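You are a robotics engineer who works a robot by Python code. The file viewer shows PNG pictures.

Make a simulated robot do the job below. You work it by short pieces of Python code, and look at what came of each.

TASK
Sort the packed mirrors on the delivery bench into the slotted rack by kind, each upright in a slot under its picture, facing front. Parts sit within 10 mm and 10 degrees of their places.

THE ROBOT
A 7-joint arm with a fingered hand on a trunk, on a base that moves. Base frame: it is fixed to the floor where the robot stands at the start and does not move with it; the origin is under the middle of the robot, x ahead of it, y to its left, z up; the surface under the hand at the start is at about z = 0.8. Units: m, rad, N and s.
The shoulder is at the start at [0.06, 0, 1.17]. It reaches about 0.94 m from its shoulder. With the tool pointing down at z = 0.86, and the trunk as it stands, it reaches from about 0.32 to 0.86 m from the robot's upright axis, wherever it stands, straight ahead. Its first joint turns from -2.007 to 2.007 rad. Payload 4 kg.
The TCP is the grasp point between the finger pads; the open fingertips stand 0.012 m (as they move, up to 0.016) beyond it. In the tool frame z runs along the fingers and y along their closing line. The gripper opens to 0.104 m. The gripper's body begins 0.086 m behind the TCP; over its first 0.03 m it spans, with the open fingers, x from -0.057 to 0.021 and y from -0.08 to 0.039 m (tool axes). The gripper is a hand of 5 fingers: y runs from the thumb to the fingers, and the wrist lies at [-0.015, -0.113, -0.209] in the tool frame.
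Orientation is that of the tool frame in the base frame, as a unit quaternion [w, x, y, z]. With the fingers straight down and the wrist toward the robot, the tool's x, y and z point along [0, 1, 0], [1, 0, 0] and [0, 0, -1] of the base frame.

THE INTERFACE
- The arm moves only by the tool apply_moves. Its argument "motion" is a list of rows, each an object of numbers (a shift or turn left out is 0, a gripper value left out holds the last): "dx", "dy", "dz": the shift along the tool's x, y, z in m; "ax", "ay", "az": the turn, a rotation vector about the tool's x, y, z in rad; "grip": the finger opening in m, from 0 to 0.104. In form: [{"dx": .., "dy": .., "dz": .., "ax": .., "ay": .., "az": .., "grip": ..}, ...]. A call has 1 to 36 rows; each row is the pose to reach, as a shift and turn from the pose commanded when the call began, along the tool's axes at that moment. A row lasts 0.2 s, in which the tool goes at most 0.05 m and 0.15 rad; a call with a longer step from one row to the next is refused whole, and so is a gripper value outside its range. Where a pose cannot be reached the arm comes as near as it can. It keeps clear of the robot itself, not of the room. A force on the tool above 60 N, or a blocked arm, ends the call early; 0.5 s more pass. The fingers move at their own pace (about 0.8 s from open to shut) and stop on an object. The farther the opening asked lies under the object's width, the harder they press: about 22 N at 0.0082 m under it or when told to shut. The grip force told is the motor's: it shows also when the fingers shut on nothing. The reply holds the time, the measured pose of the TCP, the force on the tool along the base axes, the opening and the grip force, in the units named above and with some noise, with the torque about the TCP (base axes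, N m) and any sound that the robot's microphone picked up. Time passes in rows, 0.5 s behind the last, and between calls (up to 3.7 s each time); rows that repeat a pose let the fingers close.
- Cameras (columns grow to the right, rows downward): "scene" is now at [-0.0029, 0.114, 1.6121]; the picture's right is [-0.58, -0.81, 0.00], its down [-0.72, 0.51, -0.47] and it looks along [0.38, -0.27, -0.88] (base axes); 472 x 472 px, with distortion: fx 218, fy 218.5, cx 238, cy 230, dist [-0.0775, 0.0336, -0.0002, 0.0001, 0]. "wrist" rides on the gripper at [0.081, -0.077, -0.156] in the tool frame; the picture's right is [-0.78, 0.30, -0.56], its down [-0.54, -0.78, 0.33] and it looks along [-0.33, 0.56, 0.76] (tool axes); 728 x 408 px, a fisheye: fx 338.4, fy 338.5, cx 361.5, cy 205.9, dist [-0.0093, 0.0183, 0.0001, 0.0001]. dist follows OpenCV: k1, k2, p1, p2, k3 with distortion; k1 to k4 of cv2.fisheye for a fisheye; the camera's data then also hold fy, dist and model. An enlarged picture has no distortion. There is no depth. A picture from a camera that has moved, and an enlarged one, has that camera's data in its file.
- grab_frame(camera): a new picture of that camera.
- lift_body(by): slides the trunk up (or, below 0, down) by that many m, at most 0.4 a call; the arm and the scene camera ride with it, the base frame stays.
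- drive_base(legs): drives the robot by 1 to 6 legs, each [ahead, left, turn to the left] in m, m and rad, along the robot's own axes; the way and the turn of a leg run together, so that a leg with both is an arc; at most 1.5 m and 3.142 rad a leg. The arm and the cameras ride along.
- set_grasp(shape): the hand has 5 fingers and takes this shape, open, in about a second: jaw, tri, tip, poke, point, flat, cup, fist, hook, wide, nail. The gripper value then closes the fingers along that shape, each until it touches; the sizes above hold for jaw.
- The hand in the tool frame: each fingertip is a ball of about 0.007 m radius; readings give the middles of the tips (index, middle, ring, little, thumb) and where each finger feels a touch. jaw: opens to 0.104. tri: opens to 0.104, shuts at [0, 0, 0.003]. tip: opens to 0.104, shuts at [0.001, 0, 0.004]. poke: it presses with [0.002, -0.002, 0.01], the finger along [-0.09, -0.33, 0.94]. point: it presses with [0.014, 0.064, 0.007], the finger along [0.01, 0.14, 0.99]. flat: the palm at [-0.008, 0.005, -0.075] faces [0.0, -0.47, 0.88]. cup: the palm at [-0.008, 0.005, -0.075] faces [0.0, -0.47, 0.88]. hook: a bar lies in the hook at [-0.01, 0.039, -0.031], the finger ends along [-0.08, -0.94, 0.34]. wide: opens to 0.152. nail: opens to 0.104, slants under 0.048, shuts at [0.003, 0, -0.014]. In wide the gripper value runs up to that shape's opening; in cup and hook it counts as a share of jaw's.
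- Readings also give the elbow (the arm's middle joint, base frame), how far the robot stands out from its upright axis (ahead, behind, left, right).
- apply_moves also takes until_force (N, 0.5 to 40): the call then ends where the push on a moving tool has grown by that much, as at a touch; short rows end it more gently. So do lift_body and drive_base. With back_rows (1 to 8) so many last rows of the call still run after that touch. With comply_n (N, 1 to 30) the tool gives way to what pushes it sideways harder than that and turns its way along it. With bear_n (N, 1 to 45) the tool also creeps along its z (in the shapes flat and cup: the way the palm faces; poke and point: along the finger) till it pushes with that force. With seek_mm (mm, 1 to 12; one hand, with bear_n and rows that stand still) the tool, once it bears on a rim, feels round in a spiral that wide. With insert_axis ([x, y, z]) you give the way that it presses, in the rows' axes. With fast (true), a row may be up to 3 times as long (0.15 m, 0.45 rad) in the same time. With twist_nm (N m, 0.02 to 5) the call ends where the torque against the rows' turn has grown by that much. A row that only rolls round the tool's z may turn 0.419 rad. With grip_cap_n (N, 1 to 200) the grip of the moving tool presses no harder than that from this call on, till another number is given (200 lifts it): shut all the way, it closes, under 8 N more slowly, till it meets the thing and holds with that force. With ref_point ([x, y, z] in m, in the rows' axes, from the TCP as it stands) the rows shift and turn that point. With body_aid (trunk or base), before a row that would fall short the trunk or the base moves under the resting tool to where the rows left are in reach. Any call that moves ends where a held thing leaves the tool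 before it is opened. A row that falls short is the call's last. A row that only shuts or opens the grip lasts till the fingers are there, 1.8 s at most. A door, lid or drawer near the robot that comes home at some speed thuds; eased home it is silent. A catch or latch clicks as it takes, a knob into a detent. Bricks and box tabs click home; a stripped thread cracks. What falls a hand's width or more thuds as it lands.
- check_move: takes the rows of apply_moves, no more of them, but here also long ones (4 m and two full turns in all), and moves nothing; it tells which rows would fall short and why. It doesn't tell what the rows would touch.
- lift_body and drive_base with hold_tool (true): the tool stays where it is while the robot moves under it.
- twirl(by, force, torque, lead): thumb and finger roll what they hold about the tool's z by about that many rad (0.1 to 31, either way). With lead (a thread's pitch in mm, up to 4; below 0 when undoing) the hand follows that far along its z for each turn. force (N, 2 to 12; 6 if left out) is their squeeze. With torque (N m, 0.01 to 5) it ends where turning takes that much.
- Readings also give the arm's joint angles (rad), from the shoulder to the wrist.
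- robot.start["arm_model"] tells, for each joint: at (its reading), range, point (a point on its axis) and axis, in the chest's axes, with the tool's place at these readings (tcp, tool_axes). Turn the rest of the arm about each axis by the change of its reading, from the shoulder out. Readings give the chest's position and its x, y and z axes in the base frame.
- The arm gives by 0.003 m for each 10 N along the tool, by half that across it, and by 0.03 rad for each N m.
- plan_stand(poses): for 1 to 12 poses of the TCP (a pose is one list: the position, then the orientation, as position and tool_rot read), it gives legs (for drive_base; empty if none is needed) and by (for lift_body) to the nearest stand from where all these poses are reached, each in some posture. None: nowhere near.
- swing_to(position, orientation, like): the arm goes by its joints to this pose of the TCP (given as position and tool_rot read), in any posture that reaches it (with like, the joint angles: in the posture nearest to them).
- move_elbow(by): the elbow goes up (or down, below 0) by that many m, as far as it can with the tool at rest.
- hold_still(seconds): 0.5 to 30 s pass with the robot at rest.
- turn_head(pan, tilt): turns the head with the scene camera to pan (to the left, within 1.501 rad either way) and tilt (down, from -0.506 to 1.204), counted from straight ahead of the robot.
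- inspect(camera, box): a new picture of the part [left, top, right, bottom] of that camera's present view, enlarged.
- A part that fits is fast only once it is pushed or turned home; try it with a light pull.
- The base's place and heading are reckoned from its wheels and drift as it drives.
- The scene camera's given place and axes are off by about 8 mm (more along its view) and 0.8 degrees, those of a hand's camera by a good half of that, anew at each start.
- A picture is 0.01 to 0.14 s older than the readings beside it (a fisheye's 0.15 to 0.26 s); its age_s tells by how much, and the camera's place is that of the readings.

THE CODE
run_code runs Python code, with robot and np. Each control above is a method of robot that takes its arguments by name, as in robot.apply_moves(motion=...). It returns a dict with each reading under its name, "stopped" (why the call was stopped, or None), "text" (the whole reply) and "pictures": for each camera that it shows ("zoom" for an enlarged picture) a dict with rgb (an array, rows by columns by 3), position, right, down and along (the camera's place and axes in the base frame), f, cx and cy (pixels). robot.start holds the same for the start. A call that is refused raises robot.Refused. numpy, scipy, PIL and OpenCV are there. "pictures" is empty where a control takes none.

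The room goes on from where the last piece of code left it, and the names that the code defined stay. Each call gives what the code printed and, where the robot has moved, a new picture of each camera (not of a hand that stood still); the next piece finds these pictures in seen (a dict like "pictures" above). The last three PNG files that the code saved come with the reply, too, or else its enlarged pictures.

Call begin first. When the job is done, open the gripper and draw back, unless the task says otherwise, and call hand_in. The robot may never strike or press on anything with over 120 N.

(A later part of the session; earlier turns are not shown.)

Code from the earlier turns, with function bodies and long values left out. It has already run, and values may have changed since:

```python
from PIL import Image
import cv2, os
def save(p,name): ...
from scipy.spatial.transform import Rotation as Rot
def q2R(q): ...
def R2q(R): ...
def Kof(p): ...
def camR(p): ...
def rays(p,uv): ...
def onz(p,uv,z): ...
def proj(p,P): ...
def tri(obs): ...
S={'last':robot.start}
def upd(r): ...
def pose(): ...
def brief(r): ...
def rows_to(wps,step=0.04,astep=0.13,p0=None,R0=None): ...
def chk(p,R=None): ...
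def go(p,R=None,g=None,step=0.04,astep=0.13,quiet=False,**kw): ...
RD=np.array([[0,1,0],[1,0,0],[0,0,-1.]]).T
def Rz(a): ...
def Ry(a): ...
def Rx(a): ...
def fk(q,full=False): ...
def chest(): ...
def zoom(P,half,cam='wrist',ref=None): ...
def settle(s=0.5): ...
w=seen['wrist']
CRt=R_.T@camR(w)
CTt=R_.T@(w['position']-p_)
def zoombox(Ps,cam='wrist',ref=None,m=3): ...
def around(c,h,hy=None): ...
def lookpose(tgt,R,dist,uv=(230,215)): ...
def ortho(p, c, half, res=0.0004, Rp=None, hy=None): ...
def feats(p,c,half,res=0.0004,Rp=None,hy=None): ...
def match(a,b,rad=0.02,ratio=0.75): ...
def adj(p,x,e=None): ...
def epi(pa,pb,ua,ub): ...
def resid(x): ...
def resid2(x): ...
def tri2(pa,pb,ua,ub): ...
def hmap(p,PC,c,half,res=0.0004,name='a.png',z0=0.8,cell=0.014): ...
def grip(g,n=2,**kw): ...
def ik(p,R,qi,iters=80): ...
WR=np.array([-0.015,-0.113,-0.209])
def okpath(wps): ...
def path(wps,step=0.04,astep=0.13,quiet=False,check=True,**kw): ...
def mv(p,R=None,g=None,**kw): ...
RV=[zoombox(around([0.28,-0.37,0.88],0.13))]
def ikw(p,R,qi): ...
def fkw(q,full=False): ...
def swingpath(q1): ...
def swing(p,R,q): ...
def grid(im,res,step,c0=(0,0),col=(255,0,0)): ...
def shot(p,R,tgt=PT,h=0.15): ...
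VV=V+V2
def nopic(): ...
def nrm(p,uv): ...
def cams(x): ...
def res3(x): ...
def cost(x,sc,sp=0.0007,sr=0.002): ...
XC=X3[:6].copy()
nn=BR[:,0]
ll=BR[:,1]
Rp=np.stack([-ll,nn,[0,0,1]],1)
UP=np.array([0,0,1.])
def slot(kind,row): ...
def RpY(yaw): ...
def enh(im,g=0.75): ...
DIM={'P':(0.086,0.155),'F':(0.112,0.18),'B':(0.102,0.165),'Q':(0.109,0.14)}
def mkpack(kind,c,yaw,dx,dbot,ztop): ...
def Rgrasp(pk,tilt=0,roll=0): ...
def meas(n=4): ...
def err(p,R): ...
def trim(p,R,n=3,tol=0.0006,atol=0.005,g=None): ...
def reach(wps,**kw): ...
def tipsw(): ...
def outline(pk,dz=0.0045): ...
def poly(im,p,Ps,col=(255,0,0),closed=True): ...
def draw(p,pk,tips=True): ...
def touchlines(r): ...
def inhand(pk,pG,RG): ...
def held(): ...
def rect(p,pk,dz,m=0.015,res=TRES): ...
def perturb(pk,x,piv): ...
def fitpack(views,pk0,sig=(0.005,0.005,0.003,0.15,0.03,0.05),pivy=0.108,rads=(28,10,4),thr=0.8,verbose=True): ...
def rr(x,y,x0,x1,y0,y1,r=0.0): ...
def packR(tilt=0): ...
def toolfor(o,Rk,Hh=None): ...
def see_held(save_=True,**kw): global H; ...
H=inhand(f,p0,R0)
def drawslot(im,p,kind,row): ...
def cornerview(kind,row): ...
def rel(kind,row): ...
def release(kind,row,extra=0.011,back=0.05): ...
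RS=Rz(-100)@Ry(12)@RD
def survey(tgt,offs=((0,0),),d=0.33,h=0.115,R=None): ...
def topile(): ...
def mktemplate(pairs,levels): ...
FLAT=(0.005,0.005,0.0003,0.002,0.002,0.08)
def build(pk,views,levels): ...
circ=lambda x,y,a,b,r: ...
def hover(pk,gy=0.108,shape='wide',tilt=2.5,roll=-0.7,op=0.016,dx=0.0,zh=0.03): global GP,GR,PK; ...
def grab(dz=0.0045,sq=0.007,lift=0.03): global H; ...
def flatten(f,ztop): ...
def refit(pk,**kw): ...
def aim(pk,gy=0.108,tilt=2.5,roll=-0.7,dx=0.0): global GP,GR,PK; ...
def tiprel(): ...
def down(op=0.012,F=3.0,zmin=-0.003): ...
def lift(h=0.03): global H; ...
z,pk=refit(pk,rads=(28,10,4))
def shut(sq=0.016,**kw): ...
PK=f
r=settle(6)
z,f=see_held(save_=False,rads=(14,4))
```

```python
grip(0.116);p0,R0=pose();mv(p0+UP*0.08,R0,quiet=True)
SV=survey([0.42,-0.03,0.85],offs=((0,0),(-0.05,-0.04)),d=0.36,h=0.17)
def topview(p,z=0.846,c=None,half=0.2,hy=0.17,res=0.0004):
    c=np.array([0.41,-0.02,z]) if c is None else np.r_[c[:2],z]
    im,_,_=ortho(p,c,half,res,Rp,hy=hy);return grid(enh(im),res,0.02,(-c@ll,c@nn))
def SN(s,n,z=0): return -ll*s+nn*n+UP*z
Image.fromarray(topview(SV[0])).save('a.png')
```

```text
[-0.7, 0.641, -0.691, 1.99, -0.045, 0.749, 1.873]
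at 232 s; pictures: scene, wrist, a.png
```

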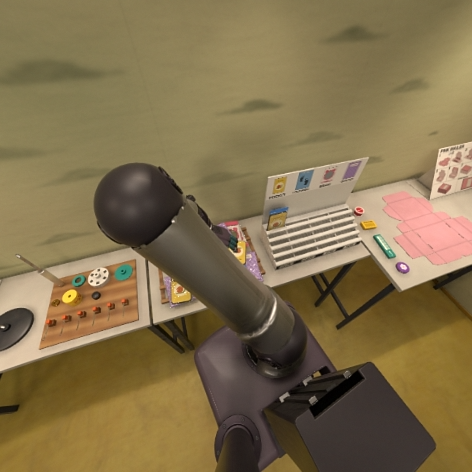

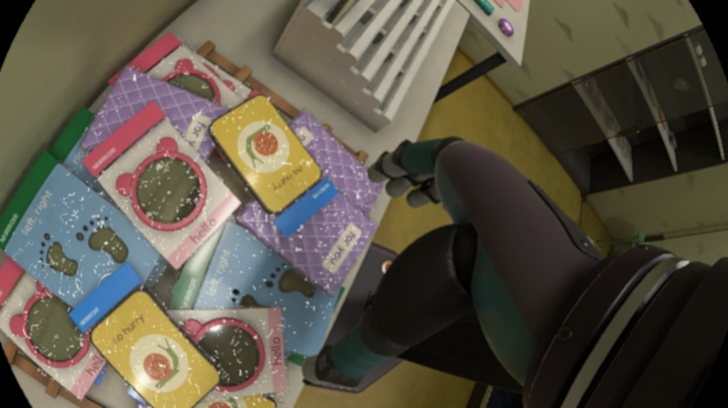

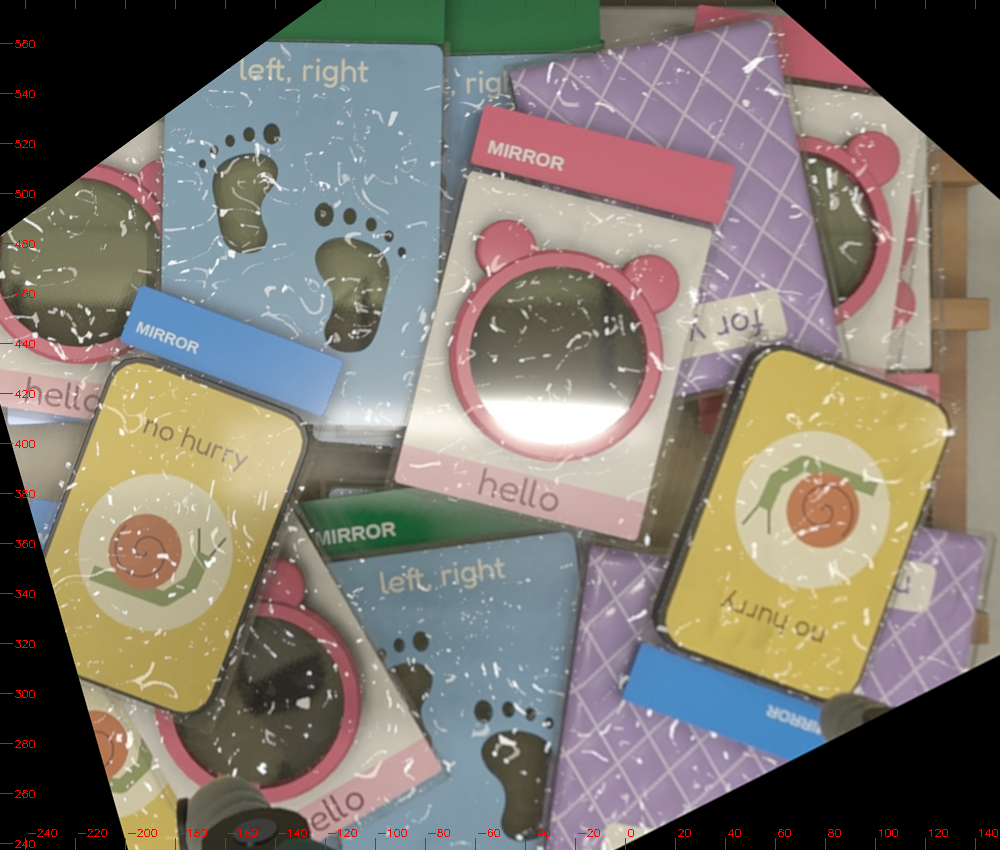

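```python
DIM['F']=(0.112,0.185);DIM['Q']=(0.109,0.145)
def frompx(kind,b,t,ztop,view,zv=0.846,c=(0.41,-0.02),half=0.2,hy=0.17,res=0.0004):
    P=[np.r_[c,zv]+Rp@[(u-(half/res-0.5))*res,-(v-(hy/res-0.5))*res,0] for u,v in (b,t)]
    o=view['position'];P=[o+(q-o)*(ztop-0.002-o[2])/(zv-o[2]) for q in P]
    d=P[1]-P[0];yaw=np.degrees(np.arctan2(d[1],d[0]));o=P[0].copy();o[2]=ztop-0.0045
    return dict(kind=kind,o=o,R=RpY(yaw),yaw=yaw)
pk=frompx('B',(518,513),(609,135),0.855,SV[0])
f=fitpack(SV,pk,sig=(0.005,0.005,0.004,0.04,0.04,0.08));print(outline(f)[:,2])
pk=flatten(f,0.855)
z=hover(pk,gy=0.078,tilt=3.5,roll=-1.0)
pk=flatten(fitpack([z],pk,sig=FLAT,rads=(14,4)),0.855)
aim(pk,gy=0.078,tilt=3.5,roll=-1.0);down(op=0.010);shut(sq=0.014,grip_cap_n=12)
ok=lift(0.018)
z,f=see_held(rads=(28,10,4),pivy=0.078);print(H['o'])
if ok:
    r=settle(8);print(r['mean force'],r['grip_force'],touchlines(r),r['fingertips'])
    z,f=see_held(rads=(14,4),pivy=0.078);print(H['o'],outline(f,-0.0045)[:,2])
```

```text
fit inl 302/515 yrange 4.0 145.0 d mm [-0.  -0.9  1.2] deg [-0.2  2.1 -0.3] sd [0.18 0.15 0.04]
[0.8583 0.8546 0.8542 0.8579]
cam n 0.536 wrist [0.4676 0.0676 1.0562]
trim 1 [-0.5  0.2 -0.2] [-0.18  0.15  0.08]
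[-0.482, 1.354, -0.649, 1.223, 0.087, 1.005, 2.143]
fit inl 62/114 yrange 55.0 145.0 d mm [0.9 0.1 0.1] deg [-0.1 -0.1  0.2] sd [0.11 0.11 0.08]
trim 1 [-0.2  0.1  0.3] [-0.02 -0.25 -0.03]
t 240.3 pos [ 0.4445 -0.0511  0.8592] q [ 0.016  0.979 -0.202  0.025] F [-0.1, 0.4, 0.8] w 0.1138 gf 0.1 stop stopped in row 6: the force on the tool changed by as much as was asked; the commanded pose now lies on the row's line, as far along as the tool got
down [-1.7  0.4  8.7] [0.36, 0.15, 0.85] ['touch: [-, -, [-0.0311, 0.069, 0.0045], -, -]'] [[62.8, 83.2, 10.1], [63.0, 64.7, 7.9], [64.5, 48.8, 10.0], [-64.6, 76.4, 9.3]]
shut 0.0951 4.8 [-0.45, -0.66, 5.47] ['touch: [[0.0059, 0.0507, 0.0099], [-0.0121, 0.0542, 0.009], [-0.0311, 0.0521, 0.007], -, [-0.0003, -0.0485, 0.0067]]'] [[0.0062, 0.0507, 0.0047], [-0.0111, 0.0564, 0.0044], [-0.0268, 0.0499, 0.0004], [-0.0431, 0.0502, -0.0143], [-0.0002, -0.0534, 0.0026]] [[52.5, 83.4, 9.1], [58.2, 66.1, 8.4], [51.7, 50.1, 11.1], [-51.6, 76.7, 8.0]]
t 244.3 pos [ 0.4469 -0.0499  0.8681] q [ 0.013  0.979 -0.202  0.031] F [0.9, -0.6, 0.9] w 0.0918 gf 12.5 stop stopped in row 3: the held thing left the tool; the commanded pose is now the measured one
lift1 0.0918 12.5 ['touch: [-, -, -, -, [0.0, -0.0371, 0.0135]]', 'stopped in row 3: the held thing left the tool; the commanded pose is now the measured one'] [[0.0054, 0.0405, 0.0073], [-0.0111, 0.0496, 0.0038], [-0.0268, 0.0499, 0.0004], [-0.0437, 0.0495, -0.0162], [0.0005, -0.038, 0.0054]]
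lift 0.0894 8.2 [0.1, 0.21, 0.48] [] [[0.0065, 0.0416, 0.0071], [-0.0113, 0.0489, 0.0029], [-0.0271, 0.0501, 0.0015], [-0.0437, 0.0495, -0.0162], [-0.0002, -0.0395, 0.0045]]
fit inl 12/21 yrange 55.0 145.0 d mm [-0.9  3.1  2.8] deg [16.   1.5  1.4] sd [0.68 0.58 0.28]
[-0.0726 -0.0019  0.0258]
at 246 s; pictures: scene, wrist, a.png
```

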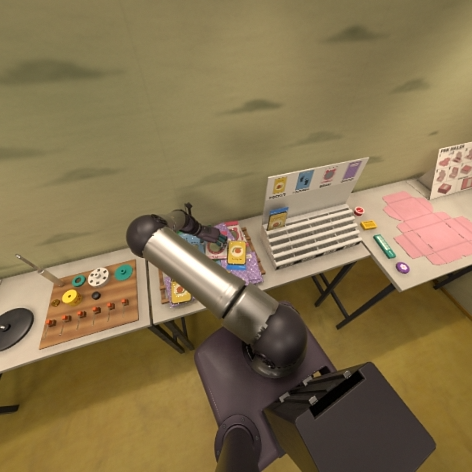

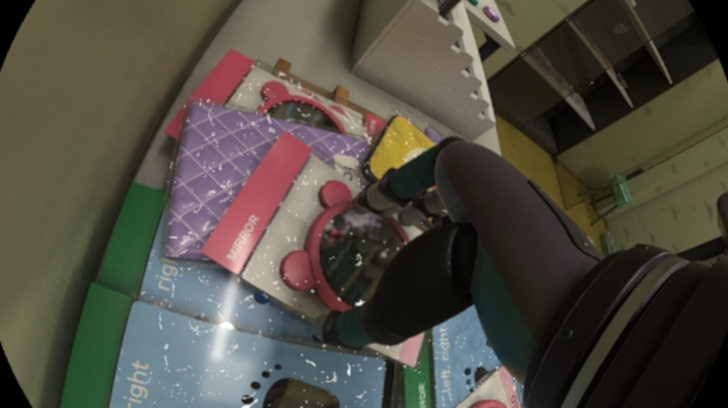

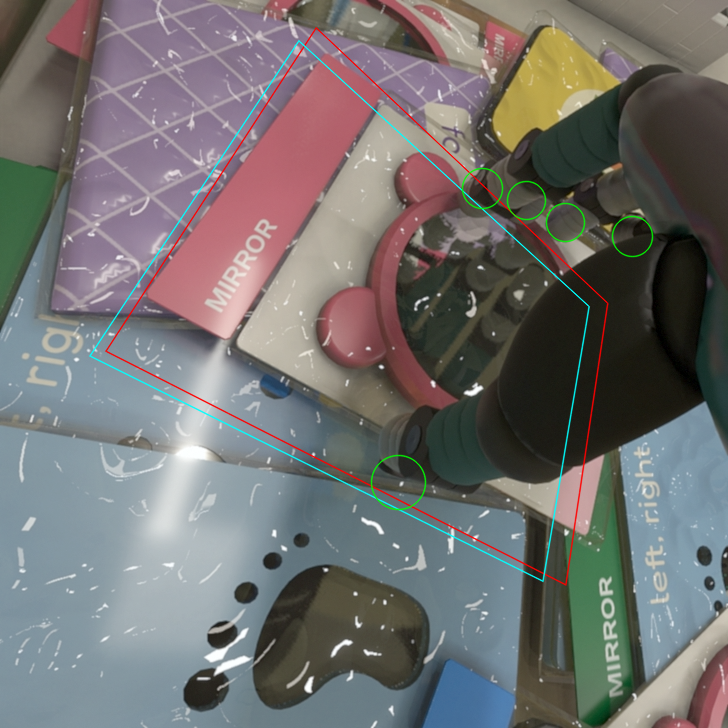

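```python
p0,R0=pose();r=path([(p0+UP*0.015,R0)],step=0.005,check=False,quiet=True);r=mv(p0+UP*0.08,R0,0.11,quiet=True)
SV=survey([0.42,-0.03,0.85],offs=((0,0),(-0.05,-0.04)),d=0.36,h=0.17)
Image.fromarray(topview(SV[0])).save('a.png')
```

```text
[-0.719, 0.651, -0.712, 1.991, -0.017, 0.747, 1.854]
at 252 s; pictures: scene, wrist, a.png
```

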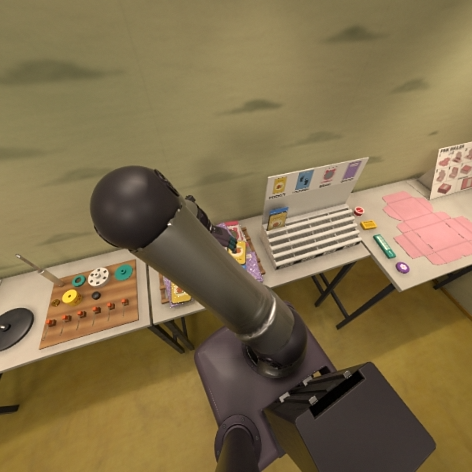

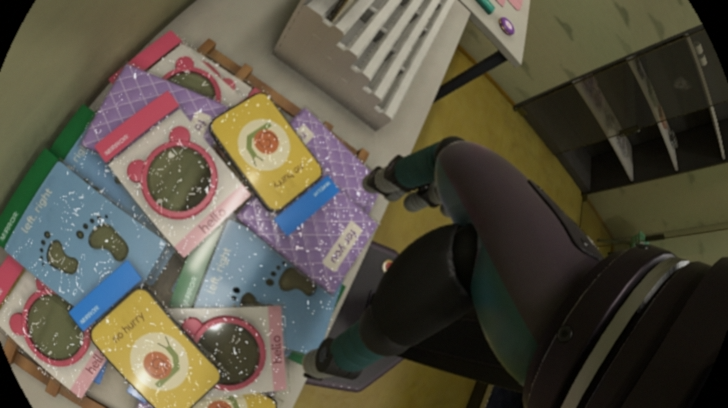

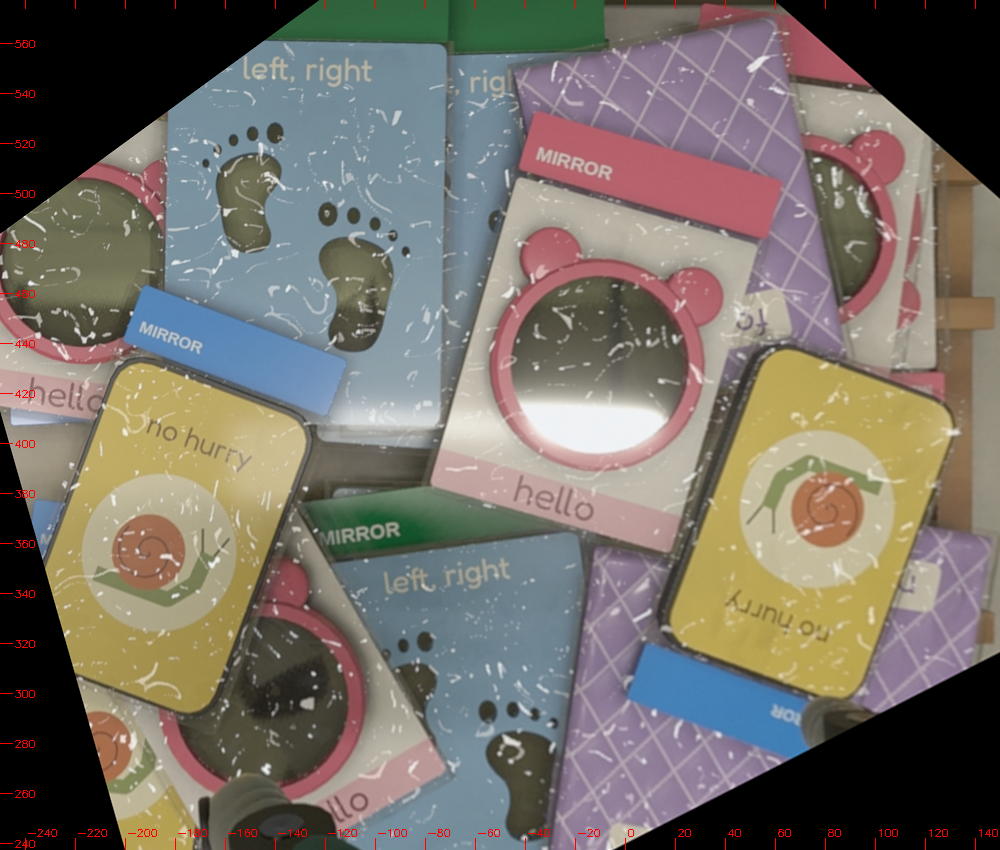

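```python
def tippred(shape,op):
    if shape=='tri': return np.array([[0.0085,op/2+0.007,0.004],[-0.009,op/2+0.007,0.004],[0,-op/2-0.007,0.003]])
    z=np.interp(op,[0.1,0.11,0.12,0.13],[0.0035,0.001,-0.0015,-0.005])
    return np.array([[0.006,op/2+0.007,z],[-0.011,op/2+0.007,z],[-0.027,op/2+0.007,z-0.004],[0,-op/2-0.007,z-0.001]])
def plan(view,pk,shape,op,half=0.11,res=0.0004,**kw):
    aim(pk,**kw);c=pk['o']+pk['R'][:,1]*DIM[pk['kind']][1]/2
    im,_,_=ortho(view,c,half,res,Rp);im=enh(im).copy();n=im.shape[0]
    px=lambda P:((np.atleast_2d(P)-c)@Rp)[:,:2]*[1,-1]/res+(n-1)/2
    cv2.polylines(im,[np.round(px(outline(pk,0))*8).astype(np.int32)],True,(255,0,0),1,cv2.LINE_AA,3)
    for u in px(GP+tippred(shape,op)@GR.T): cv2.circle(im,(int(round(u[0])),int(round(u[1]))),int(0.0075/res),(0,255,0),1,cv2.LINE_AA)
    print('cam n',round(float((GP+GR@CTt)@nn),3),'wrist',GP+GR@WR)
    return im
pk=frompx('B',(550,520),(659,146),0.855,SV[0])
f=fitpack(SV,pk,sig=(0.005,0.005,0.004,0.06,0.06,0.08));print(outline(f)[:,2])
pk=flatten(f,0.855)
Image.fromarray(plan(SV[0],pk,'tri',0.105,gy=0.113,tilt=0,roll=-1.2)).save('a.png')
```

```text
fit inl 286/475 yrange 4.0 145.0 d mm [-1.3 -1.1  2.1] deg [-1.4  0.   0.6] sd [0.16 0.17 0.04]
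[0.8598 0.8598 0.8559 0.8559]
cam n 0.577 wrist [0.5083 0.0327 1.0571]
at 252 s; pictures: a.png
```

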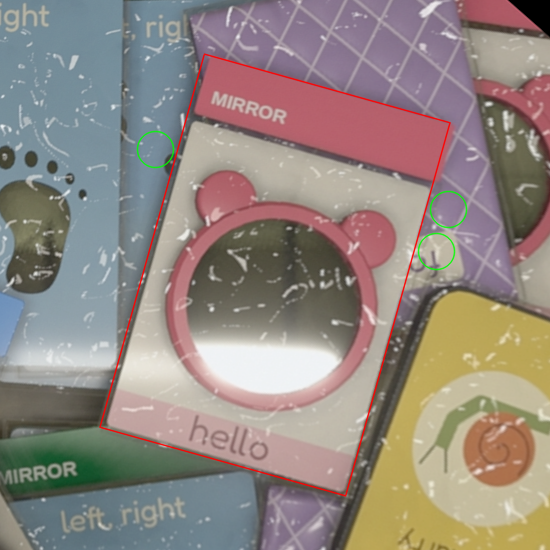

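```python
B1=pk
pk=frompx('P',(866,371),(733,735),0.855,SV[0])
f=fitpack(SV,pk,sig=(0.005,0.005,0.004,0.04,0.04,0.08));print(outline(f)[:,2])
pk=flatten(f,0.855);print(pk['yaw'])
Image.fromarray(plan(SV[0],pk,'tri',0.100,gy=0.111,tilt=0,roll=-0.7)).save('a.png')
p0,R0=pose();Rm=Rz(-20)@RD
print(okpath([(GP+UP*0.15+nn*0.03,Rm),(GP+UP*0.09,GR),(GP,GR)]))
```

```text
fit inl 506/747 yrange 4.0 129.0 d mm [ 5.4 -1.2  7.4] deg [ 1.9 -2.4 -0.6] sd [0.12 0.09 0.07]
[0.857  0.8606 0.8657 0.8621]
149.57714647646654
cam n 0.224 wrist [ 0.2687 -0.2118  1.0581]
(True, 'every row is in reach')
at 252 s; pictures: scene, wrist, a.png
```

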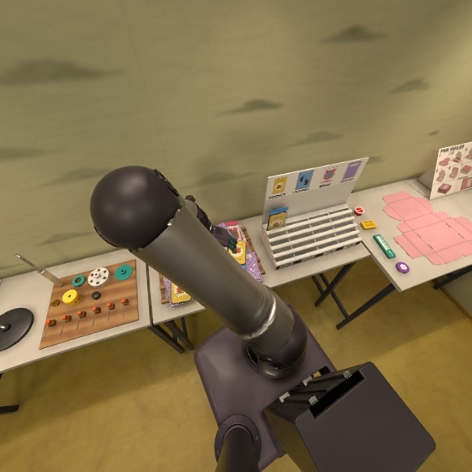

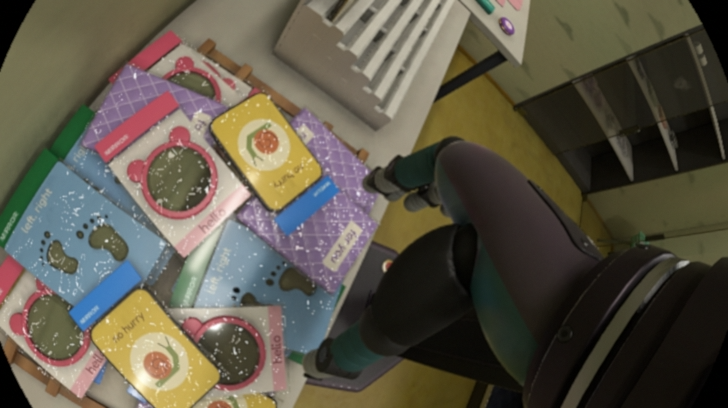

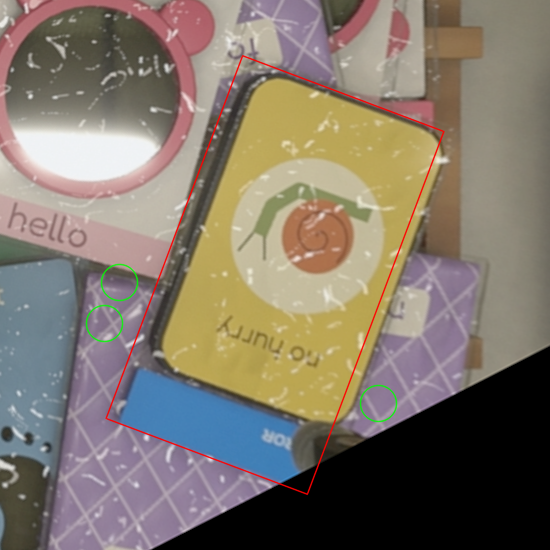

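```python
FLAT=(0.005,0.005,0.0001,0.0007,0.0007,0.08)
pk=frompx('P',(866,371),(733,735),0.855,SV[0])
print('free:',outline(fitpack(SV[:1],pk,sig=(0.005,0.005,0.004,0.04,0.04,0.08)))[:,2])
pk=flatten(fitpack(SV[:1],pk,sig=FLAT),0.855)
imp=plan(SV[0],pk,'tri',0.100,gy=0.113,tilt=0,roll=-0.7)
upd(robot.set_grasp(shape='tri'))
r=path([(GP+UP*0.16+nn*0.04,Rm),(GP+UP*0.12,GR)]);print(r['joint angles'],r['elbow'])
z=hover(pk,gy=0.113,shape='tri',tilt=0,roll=-0.7,op=0.014)
pk=flatten(fitpack([z],pk,sig=FLAT,rads=(14,4)),0.855)
Image.fromarray(np.hstack([imp,cv2.resize(draw(z,pk),(550,550),interpolation=cv2.INTER_AREA)])).save('a.png')
```

```text
fit inl 390/399 yrange 4.0 145.0 d mm [ 0.7 -1.4 -0.5] deg [-0.1 -0.1  0.4] sd [0.13 0.1  0.07]
free: [0.8545 0.8547 0.8545 0.8543]
fit inl 391/398 yrange 4.0 145.0 d mm [ 0.9 -1.4 -0.1] deg [ 0.  -0.   0.4] sd [0.04 0.04 0.04]
cam n 0.222 wrist [ 0.2667 -0.2156  1.0581]
t 257.9 pos [ 0.3118 -0.1091  0.9696] q [0.001 0.255 0.967 0.006] F [0.0, -0.1, 0.1] w 0.1038 gf 0.1 stop None
[0.126, 0.883, -0.548, 1.874, -1.794, -1.124, 0.529] [0.1889, -0.032, 1.4676]
cam n 0.222 wrist [ 0.2667 -0.2156  1.0581]
trim 1 [-1.  -0.   1.1] [-0.03 -0.06  0.05]
[0.185, 1.107, -0.452, 1.799, -1.648, -1.058, 0.375]
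fit inl 182/185 yrange 4.0 145.0 d mm [ 1.5  0.4 -0. ] deg [ 0.  -0.   0.1] sd [0.04 0.04 0.04]
at 261 s; pictures: scene, wrist, a.png
```

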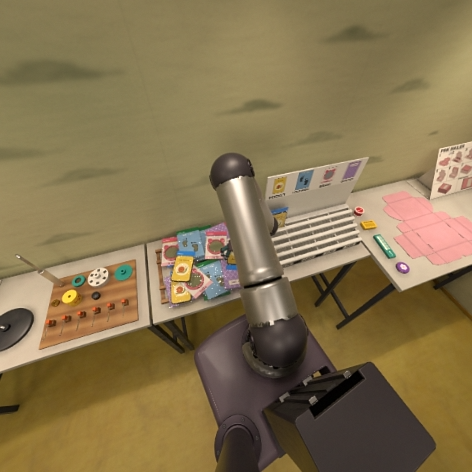

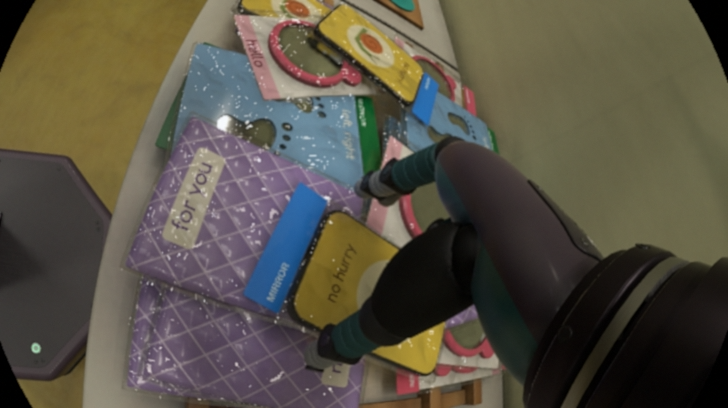

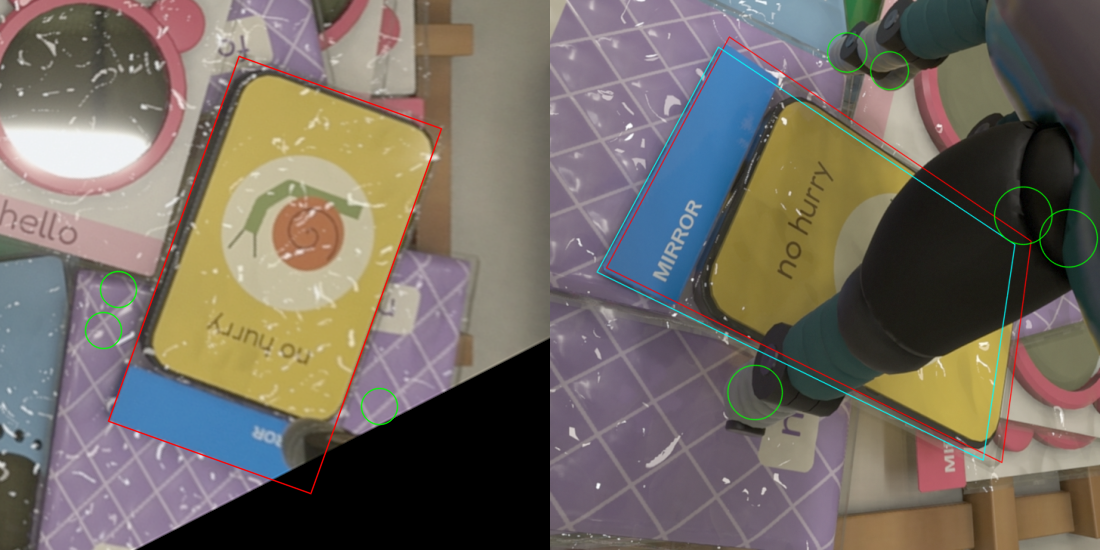

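```python
def down(op=0.012,F=3.0,zmin=-0.003,lim=3.6,allf=False):
    w_=DIM[PK['kind']][0];g=min(w_+op,0.152 if S['last']['shape']=='wide' else 0.104)
    r=path([(GP+UP*0.019,GR,g)],step=0.006,check=False,quiet=True,until_force=3.0)
    if r['stopped']: raise RuntimeError('early touch')
    r=path([(GP+UP*0.017,GR)],step=0.006,check=False,quiet=True);settle();trim(GP+UP*0.016,GR,n=2,tol=0.0007,atol=0.007)
    r=upd(robot.apply_moves(motion=rows_to([(GP+UP*zmin,GR)],step=0.0015),until_force=F));r=settle()
    t=np.array(tiprel());print('down',((pose()[0]-GP)*1000).round(1),r['mean force'],touchlines(r),t.tolist())
    if min(t[0,2],t[1,2])>lim or t[3,2]>lim+1.5: raise RuntimeError('tips too high')
aim(pk,gy=0.113,tilt=0,roll=-0.7);down(op=0.010);shut(sq=0.012,grip_cap_n=16)
ok=lift(0.02)
z,f=see_held(rads=(28,10,4));print(H['o'],outline(f,-0.0045)[:,2])
```

```text
trim 1 [ 0.4 -0.9  0.7] [-0.3  -0.22 -0.31]
down [-0.1 -1.1  4.7] [0.13, 0.13, 0.58] ['touch: [-, [-0.0123, 0.058, 0.0116], -, -, -]'] [[54.5, 120.2, 2.0], [54.1, 102.9, 1.3], [-8.9, 87.7, 60.2], [-56.3, 112.9, 0.1]]
shut 0.0877 16.2 [0.22, 0.43, 1.67] ['touch: [[0.0085, 0.0441, 0.003], [-0.0094, 0.0462, 0.0059], -, -, [0.0003, -0.0405, 0.0031]]'] [[0.0078, 0.0482, 0.0055], [-0.0092, 0.0504, 0.0045], [-0.025, -0.0052, -0.0653], [-0.037, -0.0059, -0.0695], [0.0, -0.0462, 0.0041]] [[48.0, 119.2, 0.4], [50.2, 102.2, 1.5], [-6.5, 86.7, 70.5], [-46.4, 111.5, 0.4]]
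lift1 0.0877 16.1 ['touch: [[0.0083, 0.0445, 0.0035], [-0.0079, 0.0453, 0.0038], -, -, [0.0003, -0.0411, 0.0034]]'] [[0.0078, 0.0482, 0.0055], [-0.0088, 0.0489, 0.0039], [-0.025, -0.0052, -0.0653], [-0.037, -0.0059, -0.0695], [0.0, -0.0462, 0.0041]]
lift 0.0877 15.7 [0.29, 0.04, -0.53] ['touch: [[0.0084, 0.0454, 0.0035], [-0.0092, 0.045, 0.003], -, -, [0.0003, -0.0405, 0.0032]]'] [[0.0078, 0.0482, 0.0055], [-0.0088, 0.0489, 0.0039], [-0.025, -0.0052, -0.0653], [-0.037, -0.0059, -0.0695], [0.0, -0.0462, 0.0041]]
fit inl 157/157 yrange 4.0 145.0 d mm [ 1.8 -0.5  1.4] deg [4.5 0.7 0.2] sd [0.11 0.18 0.06]
[-0.1116  0.0022  0.0128] [0.8584 0.8571 0.8695 0.8707]
at 274 s; pictures: scene, wrist, a.png
```

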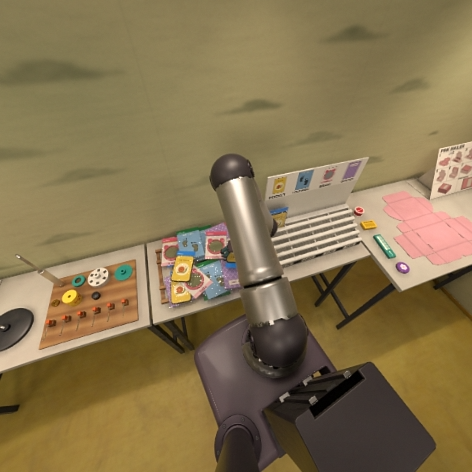

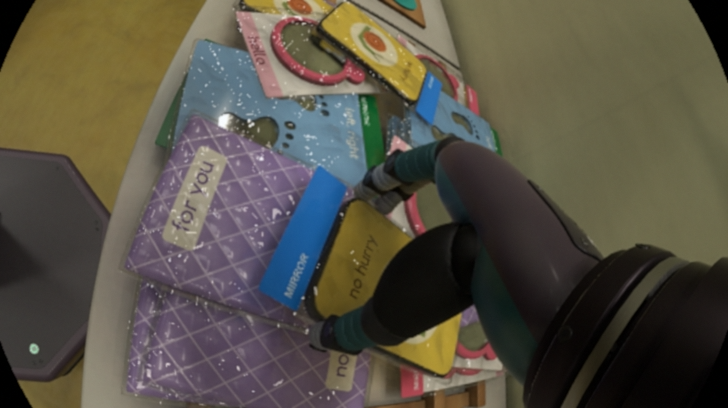

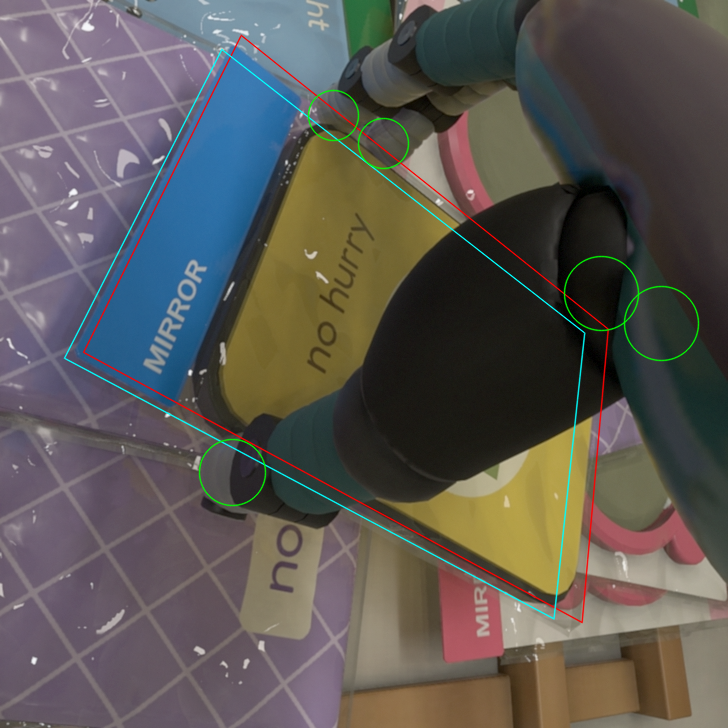

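```python
def pxw(u,v,z=0.846,c=(0.41,-0.02),half=0.2,hy=0.17,res=0.0004): return np.r_[c,z]+Rp@[(u-(half/res-0.5))*res,-(v-(hy/res-0.5))*res,0]
def yawof(pk): ey=pk['R'][:,1];return np.degrees(np.arctan2(ey[1],ey[0]))
def carry_wps(cm,yaw,zc,n=None):
    hp=held();L=DIM[hp['kind']][1]/2;c0=hp['o']+hp['R'][:,1]*L;y0=yawof(hp)
    if y0<-100: y0+=360
    n=n or max(1,int(abs(yaw-y0)/40)+1);p0,R0=pose();wps=[]
    for t in np.linspace(0,1,n+1):
        Rr=Rz((yaw-y0)*t);c=c0+(np.array(cm)-c0)*t;c[2]=zc
        wps.append((c+Rr@(p0-c0),Rr@R0))
    return wps
def setdown(zsurf,g,level=True):
    hp=held();L=DIM[hp['kind']][1]/2;c=hp['o']+hp['R'][:,1]*L;Rk=RpY(yawof(hp))
    o=np.r_[c[:2],zsurf+0.0045]-Rk[:,1]*L;p,R=toolfor(o,Rk)
    if not level: R=pose()[1]
    r=path([(p+UP*0.010,R)],step=0.008,check=False,quiet=True,until_force=3.0)
    r=upd(robot.apply_moves(motion=rows_to([(p-UP*0.003,R)],step=0.002),until_force=2.0));r=settle()
    print('set',((pose()[0]-p)*1000).round(1),r['mean force'])
    w_=DIM[hp['kind']][0];upd(robot.apply_moves(motion=[{'grip':w_},{'grip':w_+0.005},{'grip':g},{'grip':g}]))
    p0,R0=pose();path([(p0+UP*0.012,R0),(p0+UP*0.03,R0)],step=0.006,check=False,quiet=True);settle()
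    return dict(kind=hp['kind'],o=o,R=Rk)
cQ2=pxw(592,548)+RpY(-16.8)@[0.054,-0.072,0];print(cQ2)
wps=carry_wps(cQ2+nn*0.002,-16.8,0.885);print(okpath(wps))
r=path(wps,step=0.02,astep=0.12);print(r['joint angles'],touchlines(r));settle();trim(*wps[-1],n=1)
z,f=see_held(rads=(14,4))
```

```text
[ 0.2705 -0.0789  0.846 ]
(True, 'every row is in reach')
t 279.8 pos [ 0.3052 -0.0852  0.8909] q [ 0.004  0.989 -0.145 -0.003] F [0.0, 0.4, -0.3] w 0.0883 gf 16.1 stop None
[-0.902, 1.532, -1.096, 1.815, 0.916, 0.827, 1.379] ['touch: [[0.0099, 0.0449, 0.0032], [-0.0083, 0.0438, 0.0041], -, -, [0.001, -0.0425, 0.0026]]']
trim 0 [-0.7  0.2  0.1] [ 0.3  -0.12  0.16]
fit inl 132/133 yrange 4.0 145.0 d mm [ 2.5 -0.4 -1.7] deg [ 0.8 -0.2 -0.5] sd [0.12 0.16 0.07]
at 282 s; pictures: scene, wrist, a.png
```

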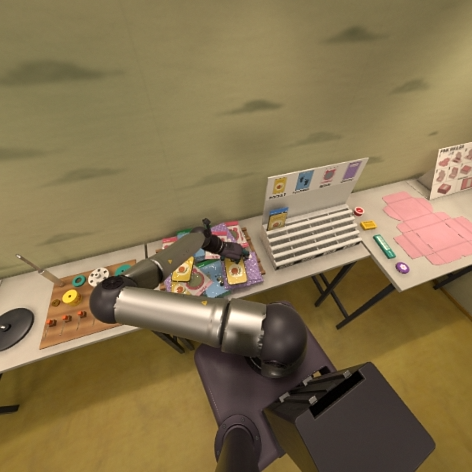

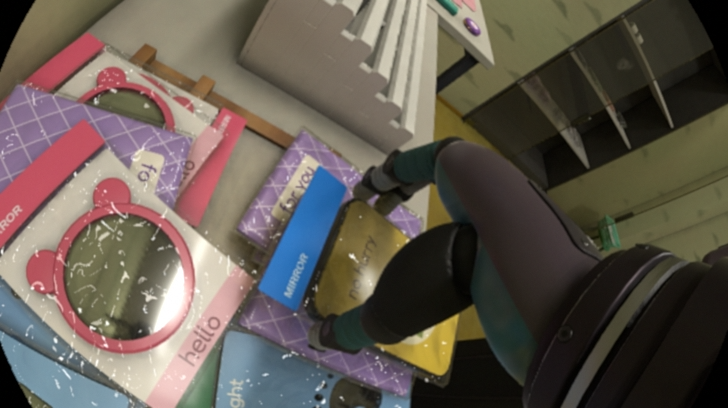

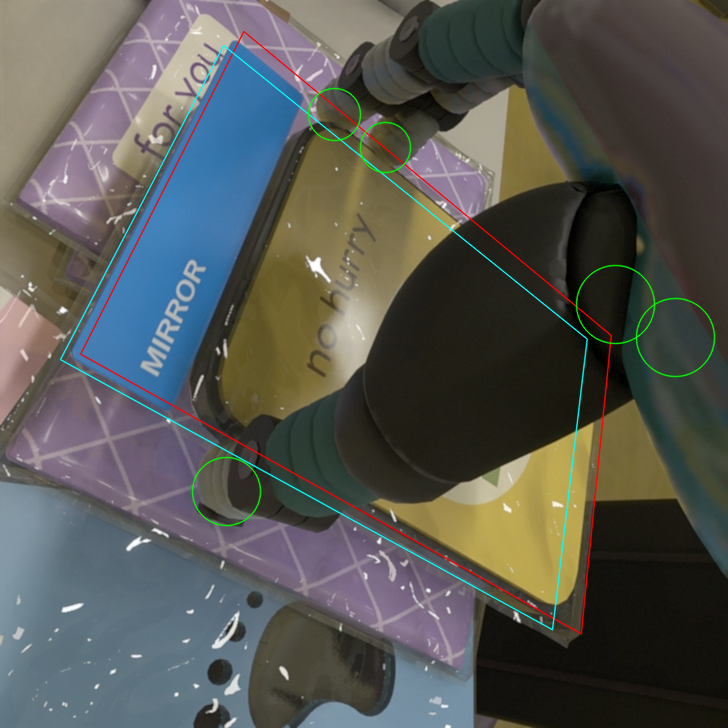

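```python
for v in VV+RV+[z]:
    Rw=camR(v['wref']);print((v['tR'].T@(v['wref']['position']-v['tp'])*1000).round(1),(Rot.from_matrix(CRt.T@v['tR'].T@Rw).as_rotvec()*1000).round(1))
P3=setdown(0.846,0.098)
z,P3=refit(P3,rads=(14,4));Image.fromarray(cv2.resize(draw(z,P3),(450,450),interpolation=cv2.INTER_AREA)).save('a.png')
```

```text
[  80.8  -76.5 -156.3] [-0.  0.  0.]
[  81.2  -76.1 -156.8] [ 1.2 -2.6  0.8]
[  79.   -77.4 -158.4] [ 1.9 -0.1  1.7]
[  80.1  -78.6 -156. ] [ 1.9 -1.7 -2.5]
[  80.1  -79.4 -156. ] [-1.  -2.   0.5]
[  78.7  -76.8 -156.3] [ 1.9 -1.3 -2.2]
[  80.5  -76.5 -156.7] [ 0.2 -0.5  1.9]
[  80.8  -78.1 -155.8] [ 0.4 -2.6 -0.8]
[  80.8  -76.6 -157.4] [ 1.8 -2.7  0.8]
[  80.   -77.4 -156.7] [-2.2 -2.   1.3]
[  80.5  -77.2 -156.3] [ 0.2 -2.  -0.1]
[  80.8  -78.1 -156.5] [ 2.2 -0.1 -2. ]
[  80.3  -78.  -155.9] [ 1.4 -2.4 -1.7]
[  79.5  -76.8 -155.9] [ 1.4 -0.7 -0.5]
[  80.1  -77.3 -156.1] [ 0.1 -2.8  1.4]
[  80.1  -77.3 -156.1] [ 0.1 -2.8  1.4]
[  81.   -76.8 -155.7] [0.3 0.8 0.3]
[  80.6  -75.4 -156.6] [0.9 0.5 0.4]
set [-1.6 -1.4  3.2] [-0.41, 0.24, -0.38]
fit inl 139/172 yrange 12.0 145.0 d mm [-0.6 -1.8  0.1] deg [ 0.  -0.  -0.1] sd [0.04 0.04 0.06]
at 289 s; pictures: scene, wrist, a.png
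```

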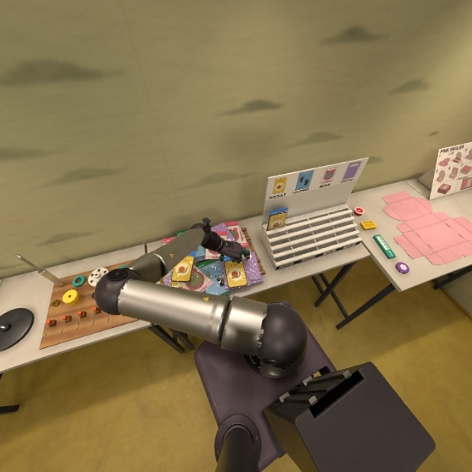

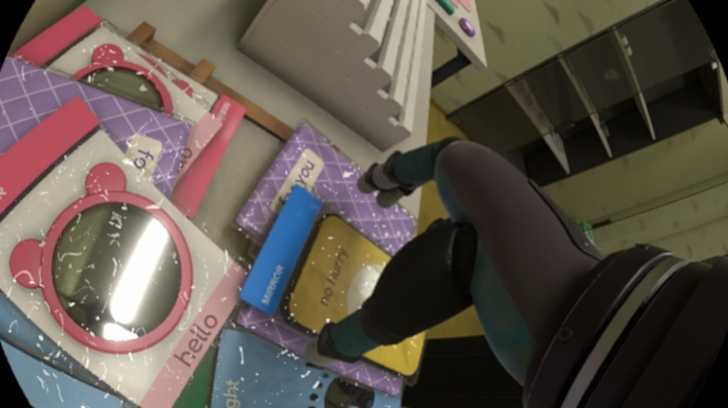

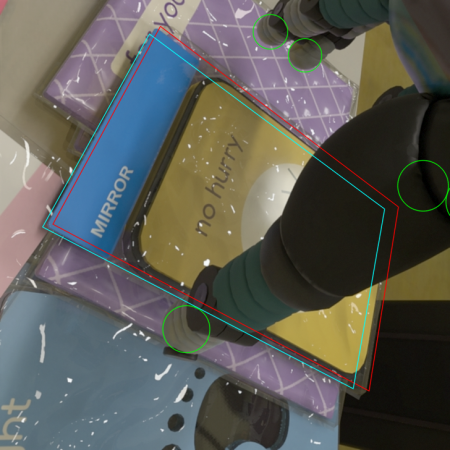

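```python
_o=np.array([v['tR'].T@(v['wref']['position']-v['tp']) for v in VV+RV]);CTm=_o.mean(0)
CRm=Rot.from_matrix([v['tR'].T@camR(v['wref']) for v in VV+RV]).mean().as_matrix()
def cal(z):
    Rw=camR(z['wref']);Rt=Rot.from_matrix([z['tR'],Rw@CRm.T]).mean().as_matrix()
    pc=0.5*(z['wref']['position']+z['tp']+z['tR']@CTm);Rn=Rt@CRm
    q=dict(z);q['position']=pc;q['right'],q['down'],q['along']=(Rn@Rw.T@camR(z)).T
    q['wref']=dict(position=pc,right=Rn[:,0],down=Rn[:,1],along=Rn[:,2]);q['tp']=pc-Rt@CTm;q['tR']=Rt
    return adj(q,XC)
def fakecam():
    p0,R0=pose();q=dict(w);q['position']=p0+R0@CTm;q['right'],q['down'],q['along']=(R0@CRm).T;return q
def zview(Ps,m=3): return cal(zoombox(Ps,m=m))
def see_held(save_=True,**kw):
    global H
    settle();z=zview(np.vstack([outline(held()),tipsw()[[0,4]]]),m=15)
    hp=dict(kind=H['kind'],o=z['tp']+z['tR']@H['o'],R=z['tR']@H['R'])
    f=fitpack([z],hp,**kw);H=inhand(f,z['tp'],z['tR'])
    Rr=H['R'];dep=[(H['o'][2]+(x-H['o'][0])*Rr[2,1]/Rr[0,1]+(y-H['o'][1])*Rr[2,0]/Rr[1,0]) for x,y,_ in S['last']['fingertips']]
    print('H',(H['o']*1000).round(1),'sag',round(float(np.degrees(-np.arcsin(Rr[2,1]))),1),'tips over mid',((np.array(dep)-np.array(S['last']['fingertips'])[:,2])*1000).round(1)[[0,1,2,4]])
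    if save_: small(draw(z,f))
    return z,f
def small(im,n=480,name='a.png'): Image.fromarray(cv2.resize(im,(n,n),interpolation=cv2.INTER_AREA)).save(name)
def refit(pk,**kw):
    z=zview(np.vstack([outline(pk),tipsw()[[0,4]]]),m=15)
    f=fitpack([z],pk,sig=FLAT,**kw);return z,flatten(f,pk['o'][2]+0.0045)
def survey(tgt,offs=((0,0),),d=0.33,h=0.115,R=None):
    out=[];R=RS if R is None else R
    for a,b in offs:
        p,v=lookpose(tgt,R,d,(235,205));p=p+nn*a+ll*b
        r=mv(p,R,quiet=True);settle(0.8)
        out.append(zview(around(tgt,h)))
    print(r['joint angles'])
    return out
def hover(pk,gy=0.108,shape='wide',tilt=2.5,roll=-0.7,op=0.016,dx=0.0,zh=0.03):
    aim(pk,gy,tilt,roll,dx);w_=DIM[pk['kind']][0];cn=float((GP+GR@CTt)@nn)
    if cn>0.567: raise RuntimeError('camera near wall %.3f'%cn)
    if S['last']['shape']!=shape: upd(robot.set_grasp(shape=shape))
    ok,t=okpath([(GP+UP*0.08,GR),(GP+UP*0.005,GR)])
    if not ok: raise RuntimeError(t)
    r=path([(GP+UP*0.08,GR,min(w_+op,0.104 if shape!='wide' else 0.152)),(GP+UP*0.05,GR),(GP+UP*zh,GR)],quiet=True,check=False);settle();trim(GP+UP*zh,GR,n=1,tol=0.0015)
    print(r['joint angles'])
    z,pk=refit(pk,rads=(14,4));aim(pk,gy,tilt,roll,dx)
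    return z
p0,R0=pose();mv(p0+UP*0.06,R0,quiet=True)
SV=survey([0.43,-0.05,0.85],offs=((0,0),),d=0.33,h=0.15)
print('free:',outline(fitpack(SV[:1],B1,sig=(0.005,0.005,0.004,0.04,0.04,0.08)))[:,2])
pk=flatten(fitpack(SV[:1],B1,sig=FLAT),0.855)
Image.fromarray(plan(SV[0],pk,'wide',0.112,gy=0.078,tilt=5,roll=-1.0)).save('a.png')
```

```text
[-0.942, 1.227, -1.227, 1.759, 0.819, 1.004, 1.253]
fit inl 305/313 yrange 4.0 145.0 d mm [-0.6 -0.2  2.2] deg [ 1.5  1.1 -0. ] sd [0.18 0.15 0.05]
free: [0.8554 0.8535 0.8575 0.8594]
fit inl 295/313 yrange 4.0 145.0 d mm [-0.2  0.1  0.2] deg [ 0.   0.  -0.4] sd [0.04 0.04 0.03]
cam n 0.531 wrist [0.4612 0.055  1.0554]
at 292 s; pictures: scene, wrist, a.png
```

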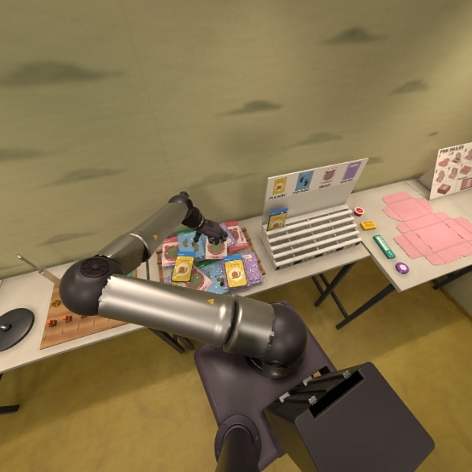

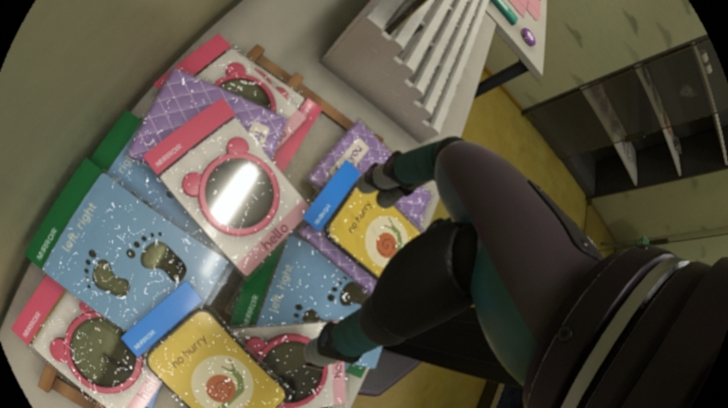

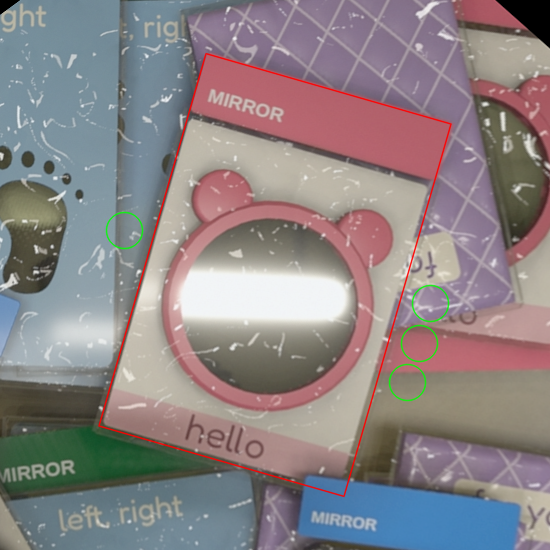

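```python
z=hover(pk,gy=0.078,tilt=5,roll=-1.0,op=0.012)
down(op=0.007);shut(sq=0.014,grip_cap_n=14)
pG,RG=pose();H=inhand(PK,pG,RG)
r=path([(pG+UP*0.004,RG),(pG+UP*0.005+PK['R'][:,1]*0.014,RG),(pG+UP*0.018+PK['R'][:,1]*0.014,RG)],step=0.003,check=False);print(touchlines(r),r['fingertips'])
z,f=see_held(rads=(28,10,4),pivy=0.078)
if not r['stopped']:
    r=settle(10);print(r['mean force'],r['grip_force'],touchlines(r),r['fingertips'])
    z,f=see_held(rads=(14,4),pivy=0.078);print(outline(f,-0.0045)[:,2])
```

```text
trim 0 [ 0.2  1.8 -1.3] [ 0.1   0.03 -0.08]
[-0.714, 1.672, -1.208, 1.265, 0.833, 1.14, 1.78]
fit inl 76/108 yrange 16.0 137.0 d mm [-0.3 -0.6  0. ] deg [ 0.  -0.   0.1] sd [0.04 0.04 0.09]
trim 1 [ 0.2 -0.1 -1.6] [-0.01  0.05 -0.05]
down [-0.1  0.7  2.2] [0.19, -0.22, 0.69] ['touch: [-, -, -, -, [-0.0052, -0.0678, 0.0065]]'] [[61.1, 83.8, 3.0], [61.1, 67.0, -0.4], [61.6, 49.6, 1.7], [-63.1, 77.6, 1.4]]
shut 0.0959 14.3 [-0.46, -0.45, 3.15] ['touch: [[0.0059, 0.0501, 0.0023], [-0.0113, 0.0509, 0.0054], [-0.0291, 0.0505, 0.0001], -, [0.0011, -0.0507, -0.0006]]'] [[0.0068, 0.0564, 0.0043], [-0.0127, 0.0562, 0.0043], [-0.0278, 0.0562, 0.0003], [-0.043, 0.05, -0.0163], [0.0007, -0.0566, 0.0019]] [[55.7, 84.4, 0.4], [55.4, 64.9, -1.4], [55.3, 49.6, 1.3], [-57.3, 78.6, 0.1]]
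t 309.1 pos [ 0.4521 -0.0688  0.8704] q [ 0.019  0.974 -0.224  0.041] F [0.0, -0.8, -0.9] w 0.0959 gf 13.4 stop None
['touch: [[0.0059, 0.0505, 0.0018], [-0.0115, 0.05, 0.004], [-0.0278, 0.0501, -0.0003], -, [0.0008, -0.0518, -0.0003]]'] [[0.0065, 0.0551, 0.0043], [-0.0118, 0.0553, 0.0042], [-0.0278, 0.0562, 0.0003], [-0.043, 0.05, -0.0163], [0.0007, -0.0566, 0.0019]]
fit inl 80/113 yrange 4.0 145.0 d mm [-1.1 -2.  -2.3] deg [-1.5 -1.1 -0.2] sd [0.3  0.28 0.09]
H [-79.4  -0.3  -3.8] sag -6.6 tips over mid [ 1.8 -0.2  1.8  3.5]
[-0.01, 0.08, -0.55] 14.3 ['touch: [[0.0059, 0.0503, 0.0025], [-0.0108, 0.0497, 0.0037], [-0.0279, 0.0494, -0.0008], -, [0.0005, -0.052, 0.0008]]'] [[0.0065, 0.0551, 0.0043], [-0.0116, 0.054, 0.0049], [-0.0284, 0.0549, -0.0004], [-0.043, 0.05, -0.0163], [0.0017, -0.0575, 0.0018]]
fit inl 82/114 yrange 4.0 145.0 d mm [-0.4 -0.1 -0.7] deg [-1.   0.1  0.2] sd [0.29 0.29 0.09]
H [-79.4  -0.4  -4.5] sag -7.6 tips over mid [ 2.8 -0.2  2.8  4.4]
[0.8627 0.8645 0.8577 0.8559]
at 320 s; pictures: scene, wrist, a.png
```

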